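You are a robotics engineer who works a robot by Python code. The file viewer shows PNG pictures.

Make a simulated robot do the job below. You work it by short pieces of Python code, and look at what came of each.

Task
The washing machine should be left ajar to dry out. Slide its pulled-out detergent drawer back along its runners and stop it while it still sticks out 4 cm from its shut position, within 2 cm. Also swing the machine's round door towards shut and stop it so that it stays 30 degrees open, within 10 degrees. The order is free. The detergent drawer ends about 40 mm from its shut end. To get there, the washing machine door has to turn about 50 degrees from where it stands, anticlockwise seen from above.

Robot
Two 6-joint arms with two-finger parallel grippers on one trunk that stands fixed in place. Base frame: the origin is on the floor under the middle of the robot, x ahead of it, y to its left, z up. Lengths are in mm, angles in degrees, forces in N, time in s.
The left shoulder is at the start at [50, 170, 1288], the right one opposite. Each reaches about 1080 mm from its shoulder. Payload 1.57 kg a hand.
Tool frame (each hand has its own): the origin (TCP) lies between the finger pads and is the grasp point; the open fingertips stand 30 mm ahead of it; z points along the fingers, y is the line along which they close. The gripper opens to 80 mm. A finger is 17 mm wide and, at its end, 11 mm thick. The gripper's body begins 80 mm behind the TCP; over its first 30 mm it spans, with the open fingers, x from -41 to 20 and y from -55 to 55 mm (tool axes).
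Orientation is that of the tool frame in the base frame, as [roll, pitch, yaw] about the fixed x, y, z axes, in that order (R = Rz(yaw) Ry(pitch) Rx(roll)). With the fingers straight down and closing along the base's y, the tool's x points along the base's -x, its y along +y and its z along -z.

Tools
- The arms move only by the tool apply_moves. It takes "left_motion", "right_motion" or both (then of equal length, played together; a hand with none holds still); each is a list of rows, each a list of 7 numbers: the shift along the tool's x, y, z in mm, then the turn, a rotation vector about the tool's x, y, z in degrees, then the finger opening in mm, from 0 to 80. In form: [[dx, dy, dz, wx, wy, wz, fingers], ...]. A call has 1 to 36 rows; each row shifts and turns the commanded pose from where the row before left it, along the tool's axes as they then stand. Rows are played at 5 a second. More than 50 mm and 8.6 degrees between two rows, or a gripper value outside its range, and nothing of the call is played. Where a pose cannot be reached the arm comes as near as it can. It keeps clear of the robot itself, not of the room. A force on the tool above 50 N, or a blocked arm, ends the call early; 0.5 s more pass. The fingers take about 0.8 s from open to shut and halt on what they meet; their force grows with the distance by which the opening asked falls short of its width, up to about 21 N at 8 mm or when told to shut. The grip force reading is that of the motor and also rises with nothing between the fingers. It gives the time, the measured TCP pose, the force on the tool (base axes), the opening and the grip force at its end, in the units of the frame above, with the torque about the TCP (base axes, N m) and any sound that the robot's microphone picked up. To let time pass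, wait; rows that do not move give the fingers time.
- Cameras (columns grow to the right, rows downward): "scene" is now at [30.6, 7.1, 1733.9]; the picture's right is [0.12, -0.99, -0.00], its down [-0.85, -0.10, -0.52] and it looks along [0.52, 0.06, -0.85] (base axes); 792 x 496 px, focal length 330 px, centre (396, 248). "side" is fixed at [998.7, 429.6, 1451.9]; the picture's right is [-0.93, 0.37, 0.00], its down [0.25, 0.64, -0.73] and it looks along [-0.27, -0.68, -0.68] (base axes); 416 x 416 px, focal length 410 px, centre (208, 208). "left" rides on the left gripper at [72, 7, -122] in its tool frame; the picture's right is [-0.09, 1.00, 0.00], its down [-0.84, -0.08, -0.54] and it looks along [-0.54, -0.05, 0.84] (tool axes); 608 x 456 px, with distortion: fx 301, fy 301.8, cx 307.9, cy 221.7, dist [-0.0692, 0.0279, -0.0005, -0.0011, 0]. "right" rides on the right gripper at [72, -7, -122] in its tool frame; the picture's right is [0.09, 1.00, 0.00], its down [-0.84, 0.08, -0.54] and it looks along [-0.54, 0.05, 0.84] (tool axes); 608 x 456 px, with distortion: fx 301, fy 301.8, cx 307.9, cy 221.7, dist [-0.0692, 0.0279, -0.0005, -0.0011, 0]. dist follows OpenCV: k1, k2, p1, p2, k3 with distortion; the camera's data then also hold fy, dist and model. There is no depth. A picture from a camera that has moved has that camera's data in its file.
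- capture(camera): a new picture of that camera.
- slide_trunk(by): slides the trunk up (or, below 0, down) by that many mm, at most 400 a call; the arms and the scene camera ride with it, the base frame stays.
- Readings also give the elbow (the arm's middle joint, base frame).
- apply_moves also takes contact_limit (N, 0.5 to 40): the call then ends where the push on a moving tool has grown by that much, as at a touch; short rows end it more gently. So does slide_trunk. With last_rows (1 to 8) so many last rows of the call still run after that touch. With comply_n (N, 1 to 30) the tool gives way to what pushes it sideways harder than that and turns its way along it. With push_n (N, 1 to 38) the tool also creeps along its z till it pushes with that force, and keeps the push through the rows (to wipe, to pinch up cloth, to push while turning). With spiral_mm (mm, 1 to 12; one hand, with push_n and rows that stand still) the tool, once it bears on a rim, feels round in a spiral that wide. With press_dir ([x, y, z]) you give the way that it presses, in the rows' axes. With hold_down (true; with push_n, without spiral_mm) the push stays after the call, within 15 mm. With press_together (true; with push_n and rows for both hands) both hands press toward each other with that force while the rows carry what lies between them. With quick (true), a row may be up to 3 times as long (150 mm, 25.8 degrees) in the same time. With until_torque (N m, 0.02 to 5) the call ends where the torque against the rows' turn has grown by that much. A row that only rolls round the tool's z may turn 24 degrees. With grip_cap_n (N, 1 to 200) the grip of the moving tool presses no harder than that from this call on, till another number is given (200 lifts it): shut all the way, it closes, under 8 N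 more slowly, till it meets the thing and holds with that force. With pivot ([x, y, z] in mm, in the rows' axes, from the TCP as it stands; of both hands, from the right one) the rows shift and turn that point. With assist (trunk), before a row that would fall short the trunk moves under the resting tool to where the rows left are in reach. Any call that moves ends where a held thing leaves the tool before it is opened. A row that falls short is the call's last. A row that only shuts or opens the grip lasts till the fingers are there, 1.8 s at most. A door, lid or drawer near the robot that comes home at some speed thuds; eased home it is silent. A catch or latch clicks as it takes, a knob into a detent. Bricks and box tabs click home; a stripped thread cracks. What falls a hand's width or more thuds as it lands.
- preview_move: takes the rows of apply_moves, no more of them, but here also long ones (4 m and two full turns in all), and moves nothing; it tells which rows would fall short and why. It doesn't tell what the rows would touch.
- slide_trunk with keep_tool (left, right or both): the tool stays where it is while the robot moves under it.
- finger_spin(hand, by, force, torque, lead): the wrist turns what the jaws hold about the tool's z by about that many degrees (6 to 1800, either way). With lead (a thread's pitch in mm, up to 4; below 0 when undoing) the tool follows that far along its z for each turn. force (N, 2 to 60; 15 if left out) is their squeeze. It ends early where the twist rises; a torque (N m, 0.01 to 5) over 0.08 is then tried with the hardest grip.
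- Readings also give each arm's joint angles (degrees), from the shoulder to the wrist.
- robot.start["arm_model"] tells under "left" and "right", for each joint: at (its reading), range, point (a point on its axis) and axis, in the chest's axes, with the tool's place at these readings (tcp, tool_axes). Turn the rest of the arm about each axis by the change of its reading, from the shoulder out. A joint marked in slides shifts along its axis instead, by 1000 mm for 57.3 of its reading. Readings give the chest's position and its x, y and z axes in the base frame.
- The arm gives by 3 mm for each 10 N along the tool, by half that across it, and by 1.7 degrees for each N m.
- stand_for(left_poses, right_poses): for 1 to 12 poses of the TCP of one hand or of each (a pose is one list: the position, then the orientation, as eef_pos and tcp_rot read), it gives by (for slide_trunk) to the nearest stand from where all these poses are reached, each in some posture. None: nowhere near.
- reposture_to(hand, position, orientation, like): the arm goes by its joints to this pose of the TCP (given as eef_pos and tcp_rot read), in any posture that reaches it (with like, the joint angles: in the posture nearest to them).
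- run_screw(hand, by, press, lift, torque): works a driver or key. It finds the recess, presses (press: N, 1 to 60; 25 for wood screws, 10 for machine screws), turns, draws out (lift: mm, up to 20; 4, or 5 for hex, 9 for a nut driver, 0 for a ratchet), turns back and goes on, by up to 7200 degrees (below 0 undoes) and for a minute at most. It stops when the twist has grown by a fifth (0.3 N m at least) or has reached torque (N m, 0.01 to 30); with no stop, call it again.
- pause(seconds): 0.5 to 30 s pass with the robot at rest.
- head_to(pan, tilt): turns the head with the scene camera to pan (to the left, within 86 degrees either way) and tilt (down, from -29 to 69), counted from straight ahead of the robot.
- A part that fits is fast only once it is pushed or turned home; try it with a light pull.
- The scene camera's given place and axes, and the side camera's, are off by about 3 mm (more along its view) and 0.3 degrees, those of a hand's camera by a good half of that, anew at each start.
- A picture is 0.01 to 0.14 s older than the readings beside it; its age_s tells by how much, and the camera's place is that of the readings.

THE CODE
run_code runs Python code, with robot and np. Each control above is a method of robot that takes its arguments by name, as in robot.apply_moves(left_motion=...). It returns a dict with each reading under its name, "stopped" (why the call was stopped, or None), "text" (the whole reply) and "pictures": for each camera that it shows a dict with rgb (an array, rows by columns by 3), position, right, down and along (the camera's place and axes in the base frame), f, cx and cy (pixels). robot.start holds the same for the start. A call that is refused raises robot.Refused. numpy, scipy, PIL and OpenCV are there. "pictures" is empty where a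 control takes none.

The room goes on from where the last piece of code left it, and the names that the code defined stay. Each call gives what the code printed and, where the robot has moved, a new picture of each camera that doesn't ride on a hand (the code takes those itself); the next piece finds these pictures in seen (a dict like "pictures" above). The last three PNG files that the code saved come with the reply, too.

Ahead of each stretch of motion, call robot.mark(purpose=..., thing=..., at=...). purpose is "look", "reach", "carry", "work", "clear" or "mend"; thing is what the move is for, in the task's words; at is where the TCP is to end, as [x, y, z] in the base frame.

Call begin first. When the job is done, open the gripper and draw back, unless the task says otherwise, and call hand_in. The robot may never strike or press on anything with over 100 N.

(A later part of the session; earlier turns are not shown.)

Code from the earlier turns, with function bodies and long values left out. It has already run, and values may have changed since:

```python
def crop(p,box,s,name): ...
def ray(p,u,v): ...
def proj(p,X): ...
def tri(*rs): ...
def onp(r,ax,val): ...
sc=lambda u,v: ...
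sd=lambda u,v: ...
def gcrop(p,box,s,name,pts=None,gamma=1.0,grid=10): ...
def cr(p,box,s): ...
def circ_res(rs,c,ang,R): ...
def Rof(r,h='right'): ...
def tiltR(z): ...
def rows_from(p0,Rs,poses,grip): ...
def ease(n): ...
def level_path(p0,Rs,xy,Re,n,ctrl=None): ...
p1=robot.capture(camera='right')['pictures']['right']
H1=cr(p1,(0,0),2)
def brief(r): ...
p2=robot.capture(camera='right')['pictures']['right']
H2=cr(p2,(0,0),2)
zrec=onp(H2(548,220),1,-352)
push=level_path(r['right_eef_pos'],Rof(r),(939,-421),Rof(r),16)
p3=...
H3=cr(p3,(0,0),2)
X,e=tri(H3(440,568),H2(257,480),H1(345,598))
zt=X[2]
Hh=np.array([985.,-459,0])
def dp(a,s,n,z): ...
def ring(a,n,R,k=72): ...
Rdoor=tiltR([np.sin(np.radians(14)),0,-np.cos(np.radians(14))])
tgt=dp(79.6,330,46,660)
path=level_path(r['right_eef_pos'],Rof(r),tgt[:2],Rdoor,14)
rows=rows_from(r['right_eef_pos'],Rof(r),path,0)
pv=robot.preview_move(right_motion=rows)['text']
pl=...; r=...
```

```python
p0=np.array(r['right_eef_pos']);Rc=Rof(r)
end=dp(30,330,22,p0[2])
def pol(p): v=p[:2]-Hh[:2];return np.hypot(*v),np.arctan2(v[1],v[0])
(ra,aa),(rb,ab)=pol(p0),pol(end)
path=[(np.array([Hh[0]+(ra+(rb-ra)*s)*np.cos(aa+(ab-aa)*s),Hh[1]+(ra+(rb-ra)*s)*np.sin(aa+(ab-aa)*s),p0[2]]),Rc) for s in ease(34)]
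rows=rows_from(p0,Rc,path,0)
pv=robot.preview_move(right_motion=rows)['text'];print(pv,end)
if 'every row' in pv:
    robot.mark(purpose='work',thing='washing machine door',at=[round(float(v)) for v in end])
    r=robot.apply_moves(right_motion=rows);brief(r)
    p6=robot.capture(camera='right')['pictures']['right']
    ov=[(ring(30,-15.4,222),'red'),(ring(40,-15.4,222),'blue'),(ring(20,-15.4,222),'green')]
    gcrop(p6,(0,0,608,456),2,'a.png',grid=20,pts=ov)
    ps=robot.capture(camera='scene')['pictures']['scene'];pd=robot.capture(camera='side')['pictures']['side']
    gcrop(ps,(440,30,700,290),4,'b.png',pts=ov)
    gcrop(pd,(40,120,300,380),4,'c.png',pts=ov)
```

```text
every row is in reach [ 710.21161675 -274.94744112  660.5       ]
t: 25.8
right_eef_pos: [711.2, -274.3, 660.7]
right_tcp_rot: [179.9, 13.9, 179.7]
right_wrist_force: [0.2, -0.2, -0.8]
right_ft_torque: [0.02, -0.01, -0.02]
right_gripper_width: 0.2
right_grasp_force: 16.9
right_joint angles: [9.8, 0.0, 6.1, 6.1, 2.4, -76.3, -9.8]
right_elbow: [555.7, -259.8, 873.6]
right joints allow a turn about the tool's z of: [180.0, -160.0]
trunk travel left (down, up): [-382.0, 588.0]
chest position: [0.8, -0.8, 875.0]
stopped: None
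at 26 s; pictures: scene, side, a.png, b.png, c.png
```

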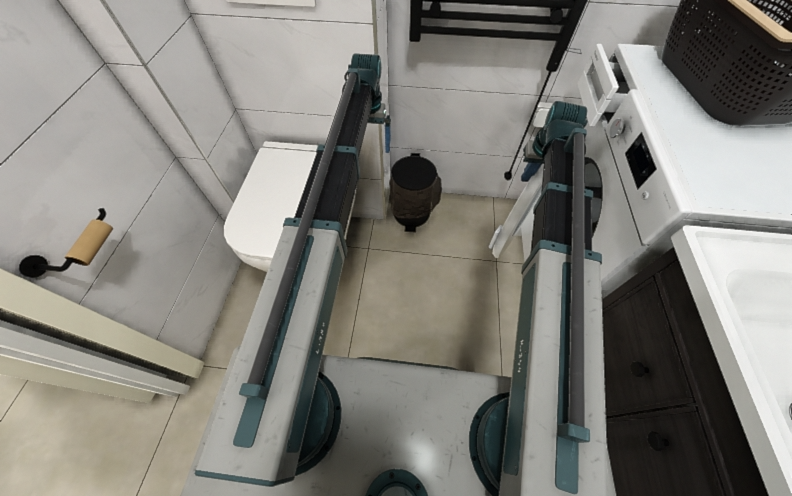

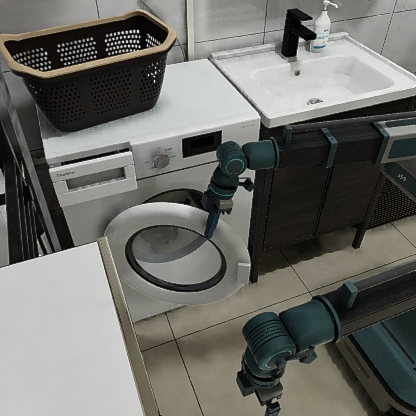

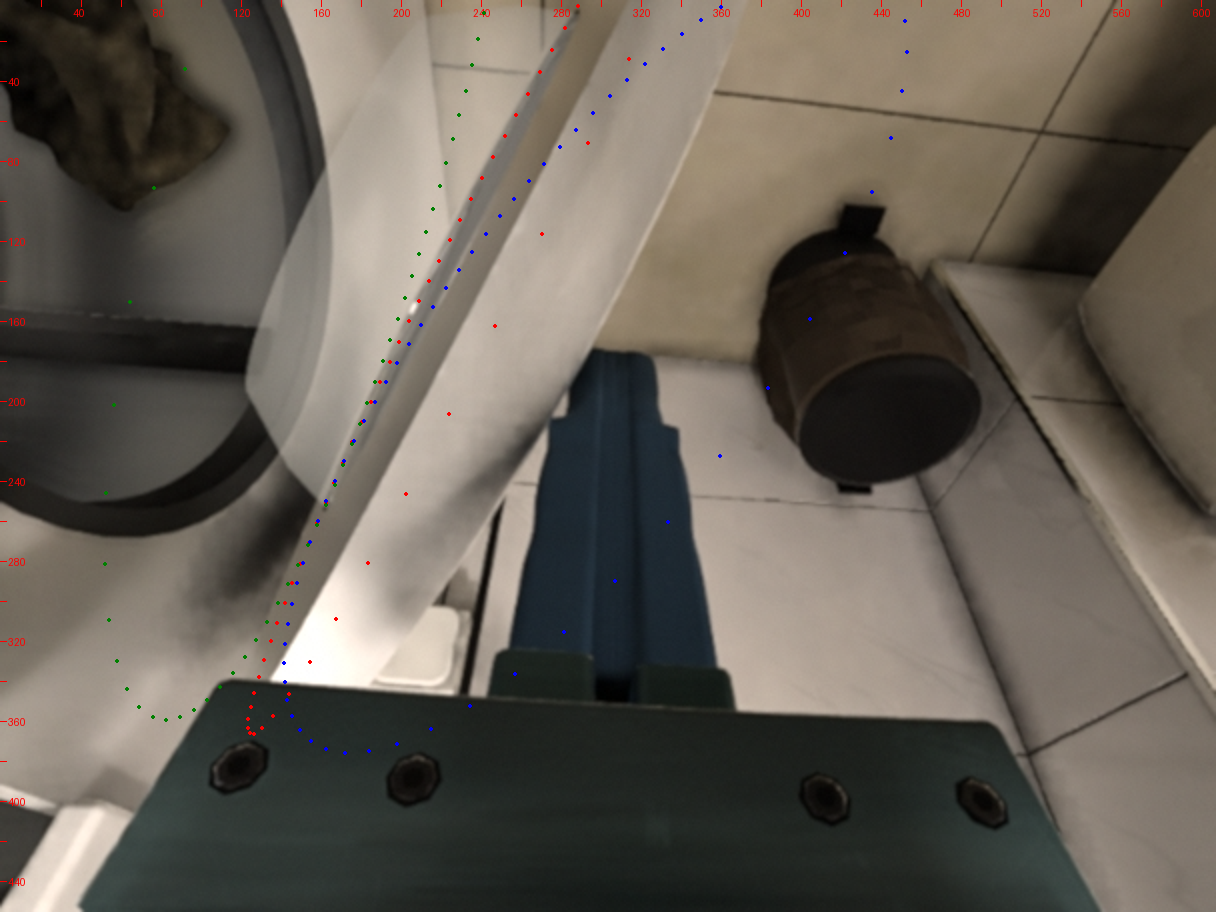

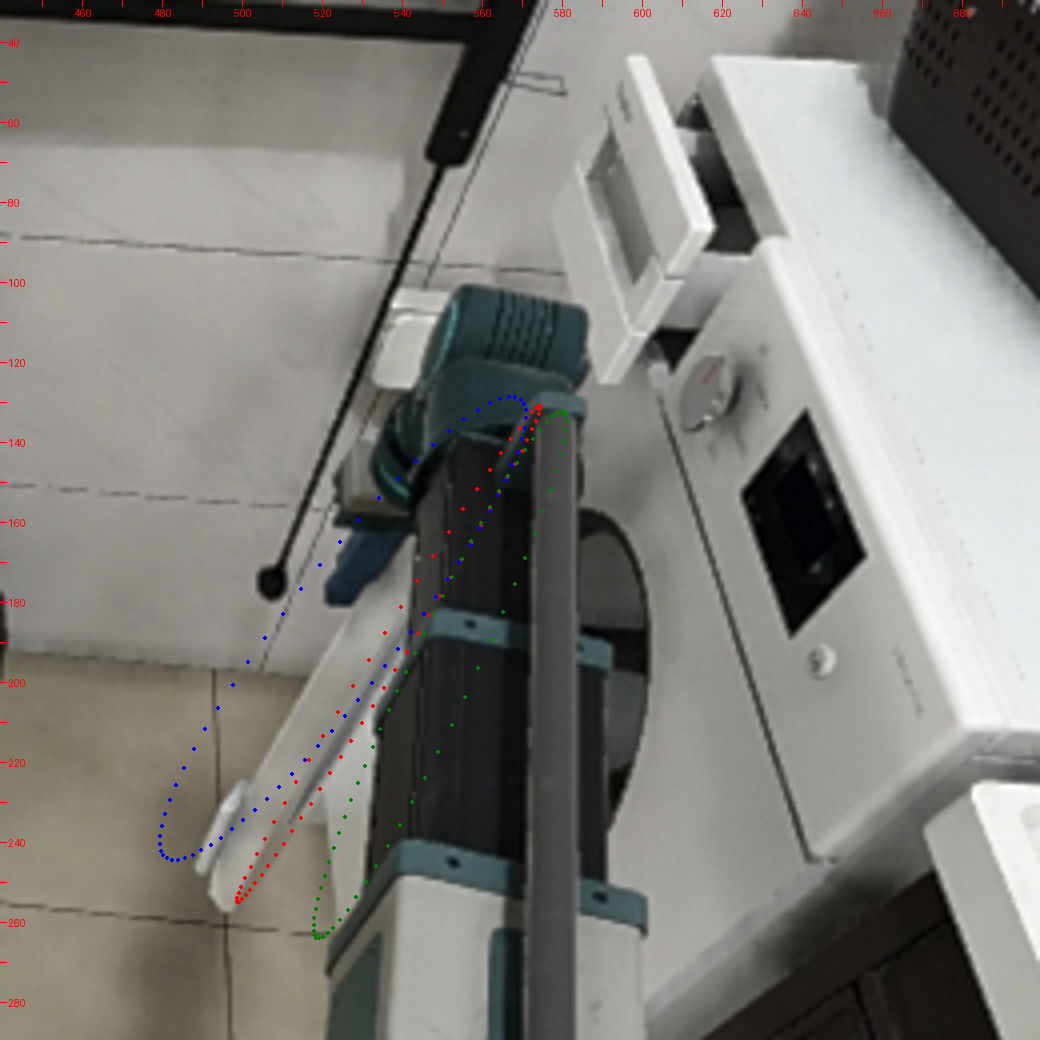

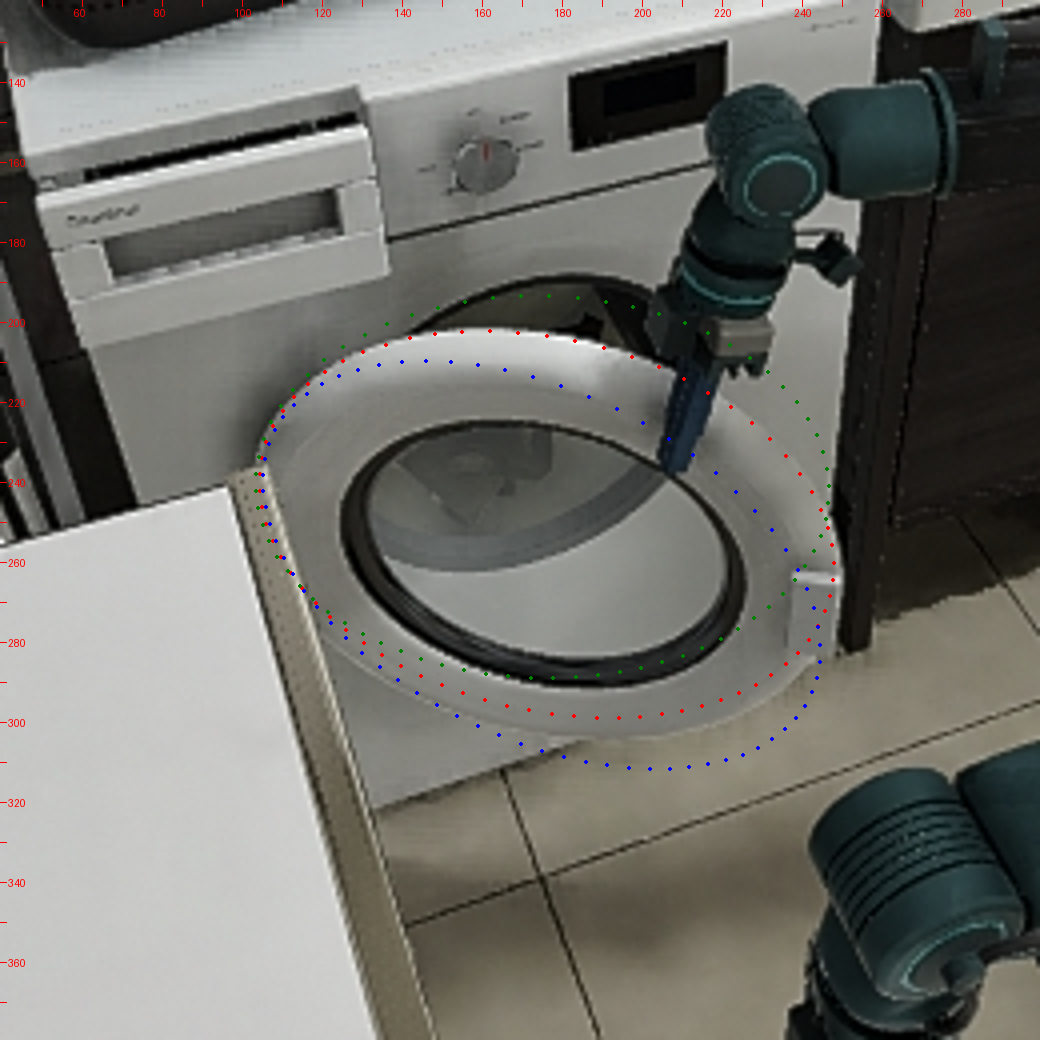

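```python
path=level_path(r['right_eef_pos'],Rof(r),(715,-165),Rof(r),8)
rows=rows_from(r['right_eef_pos'],Rof(r),path,[0,0,10,30,55,80,80,80])
robot.mark(purpose='clear',thing='washing machine door',at=[715,-165,830])
r=robot.apply_moves(right_motion=rows);brief(r)
if r['stopped'] is None and r['right_eef_pos'][1]>-180:
    r=robot.slide_trunk(by=170);brief(r)
p7=robot.capture(camera='right')['pictures']['right']
ps=robot.capture(camera='scene')['pictures']['scene'];pd=robot.capture(camera='side')['pictures']['side']
ov=[(ring(30,-15.4,222),'red'),(np.array([[x,-442,z] for x in (860,1063) for z in (716,837)]),'blue')]
gcrop(p7,(0,0,608,456),2,'a.png',grid=20,pts=ov)
gcrop(ps,(440,60,700,320),4,'b.png',pts=ov)
gcrop(pd,(40,120,300,380),4,'c.png',pts=ov)
```

```text
t: 28.1
right_eef_pos: [712.0, -165.7, 662.2]
right_tcp_rot: [-179.8, 13.7, 179.7]
right_wrist_force: [-0.5, -0.4, 0.1]
right_ft_torque: [0.0, 0.0, -0.01]
right_gripper_width: 79.8
right_grasp_force: 0.1
right_joint angles: [-0.5, 0.0, 6.0, 6.0, -0.4, -76.2, 0.8]
right_elbow: [558.4, -166.0, 879.3]
right joints allow a turn about the tool's z of: [170.0, -170.0]
trunk travel left (down, up): [-382.0, 588.0]
chest position: [0.8, -0.7, 875.0]
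stopped: None
t: 30.5
right_eef_pos: [711.9, -165.9, 831.4]
right_tcp_rot: [-179.9, 13.7, 179.7]
right_wrist_force: [-1.0, 0.4, -0.4]
right_ft_torque: [0.02, -0.02, 0.02]
right_gripper_width: 79.8
right_grasp_force: 0.1
right_joint angles: [-0.5, 0.0, 6.0, 6.0, -0.3, -76.2, 0.8]
right_elbow: [559.4, -165.8, 1045.3]
trunk travel left (down, up): [-552.0, 418.0]
chest position: [1.4, 0.6, 1045.4]
stopped: None
at 30 s; pictures: scene, side, a.png, b.png, c.png
```

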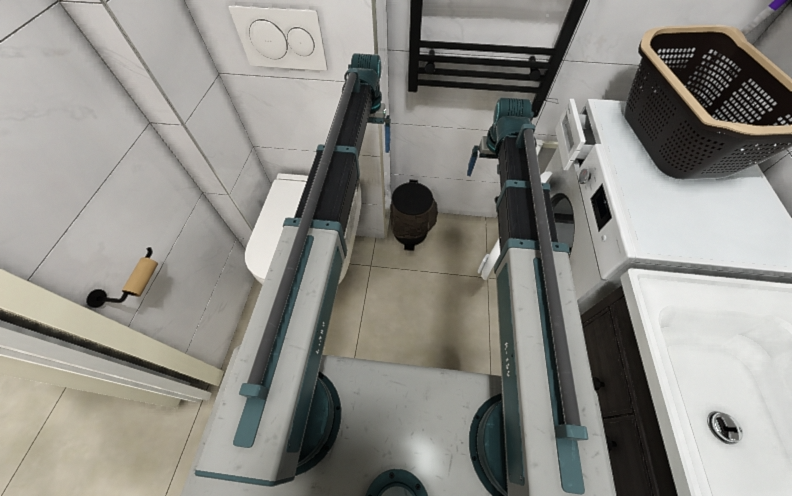

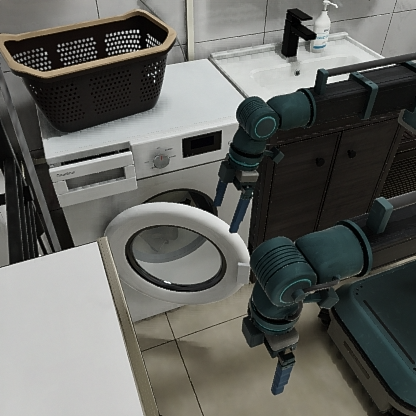

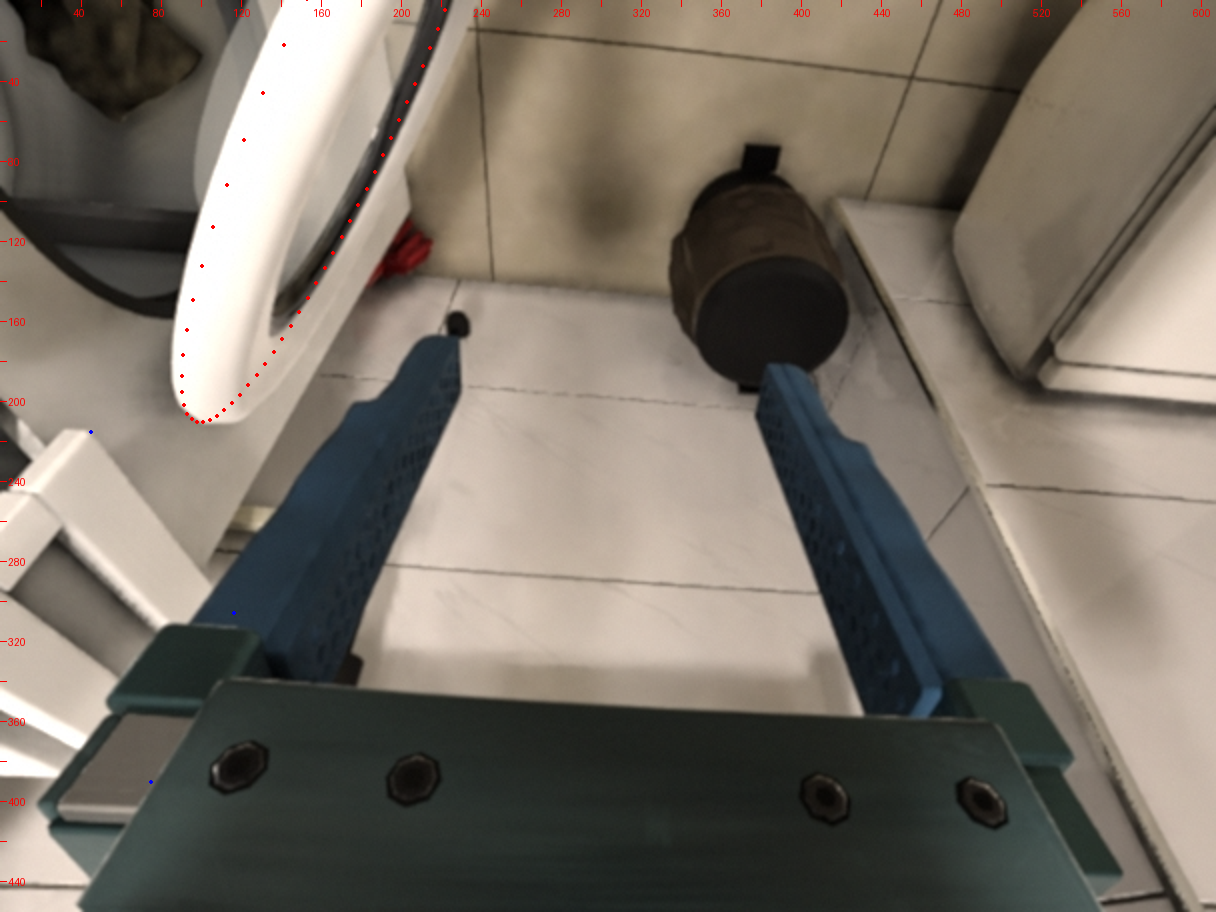

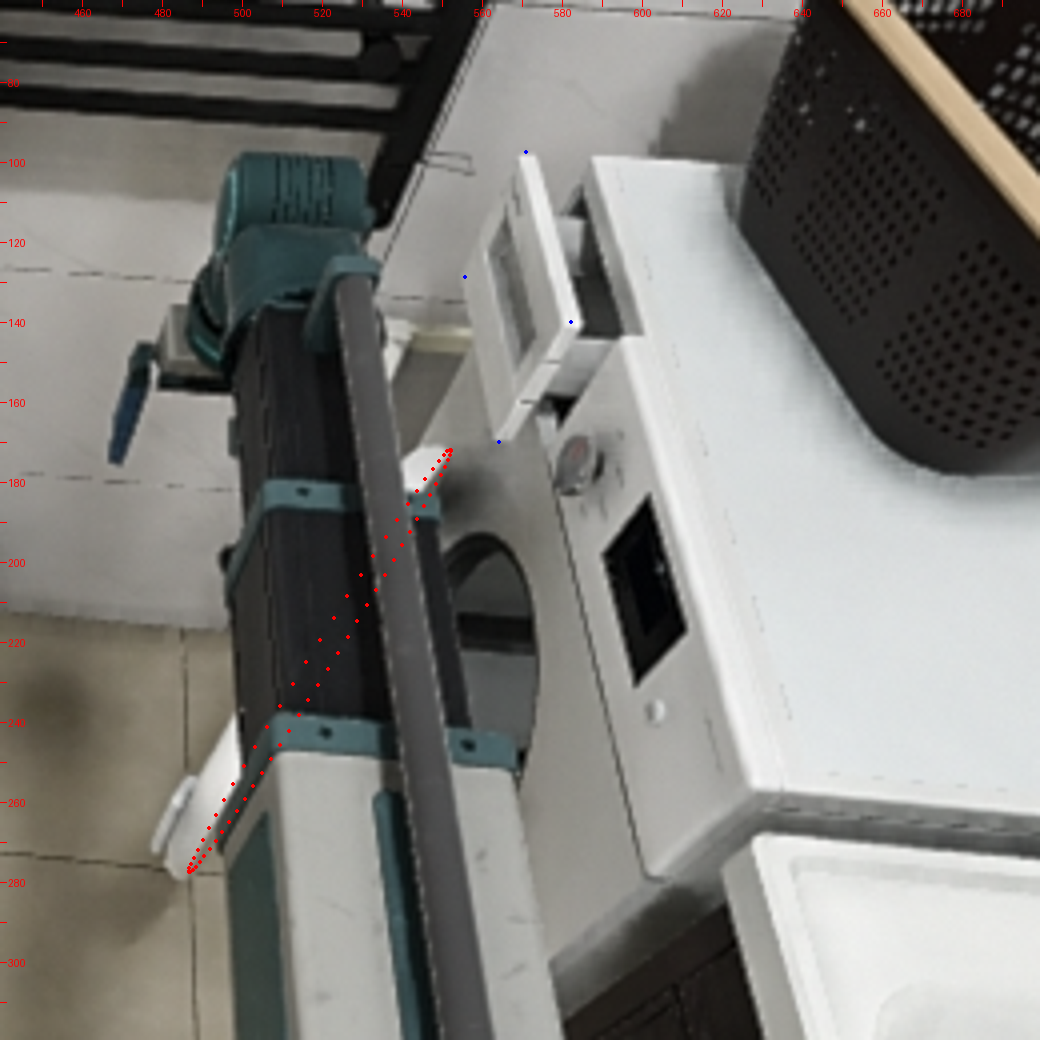

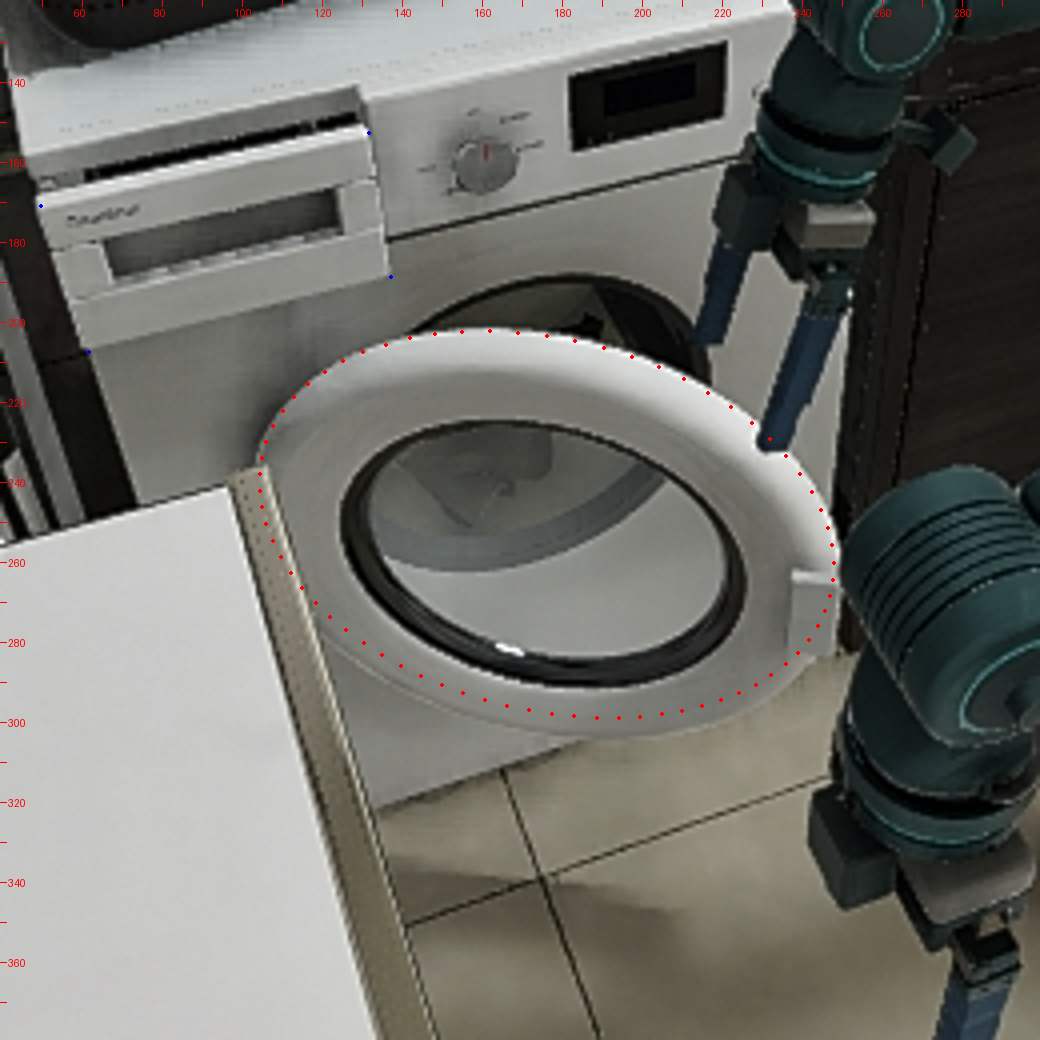

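Request:
hand_in()

```text
Handed in.
```

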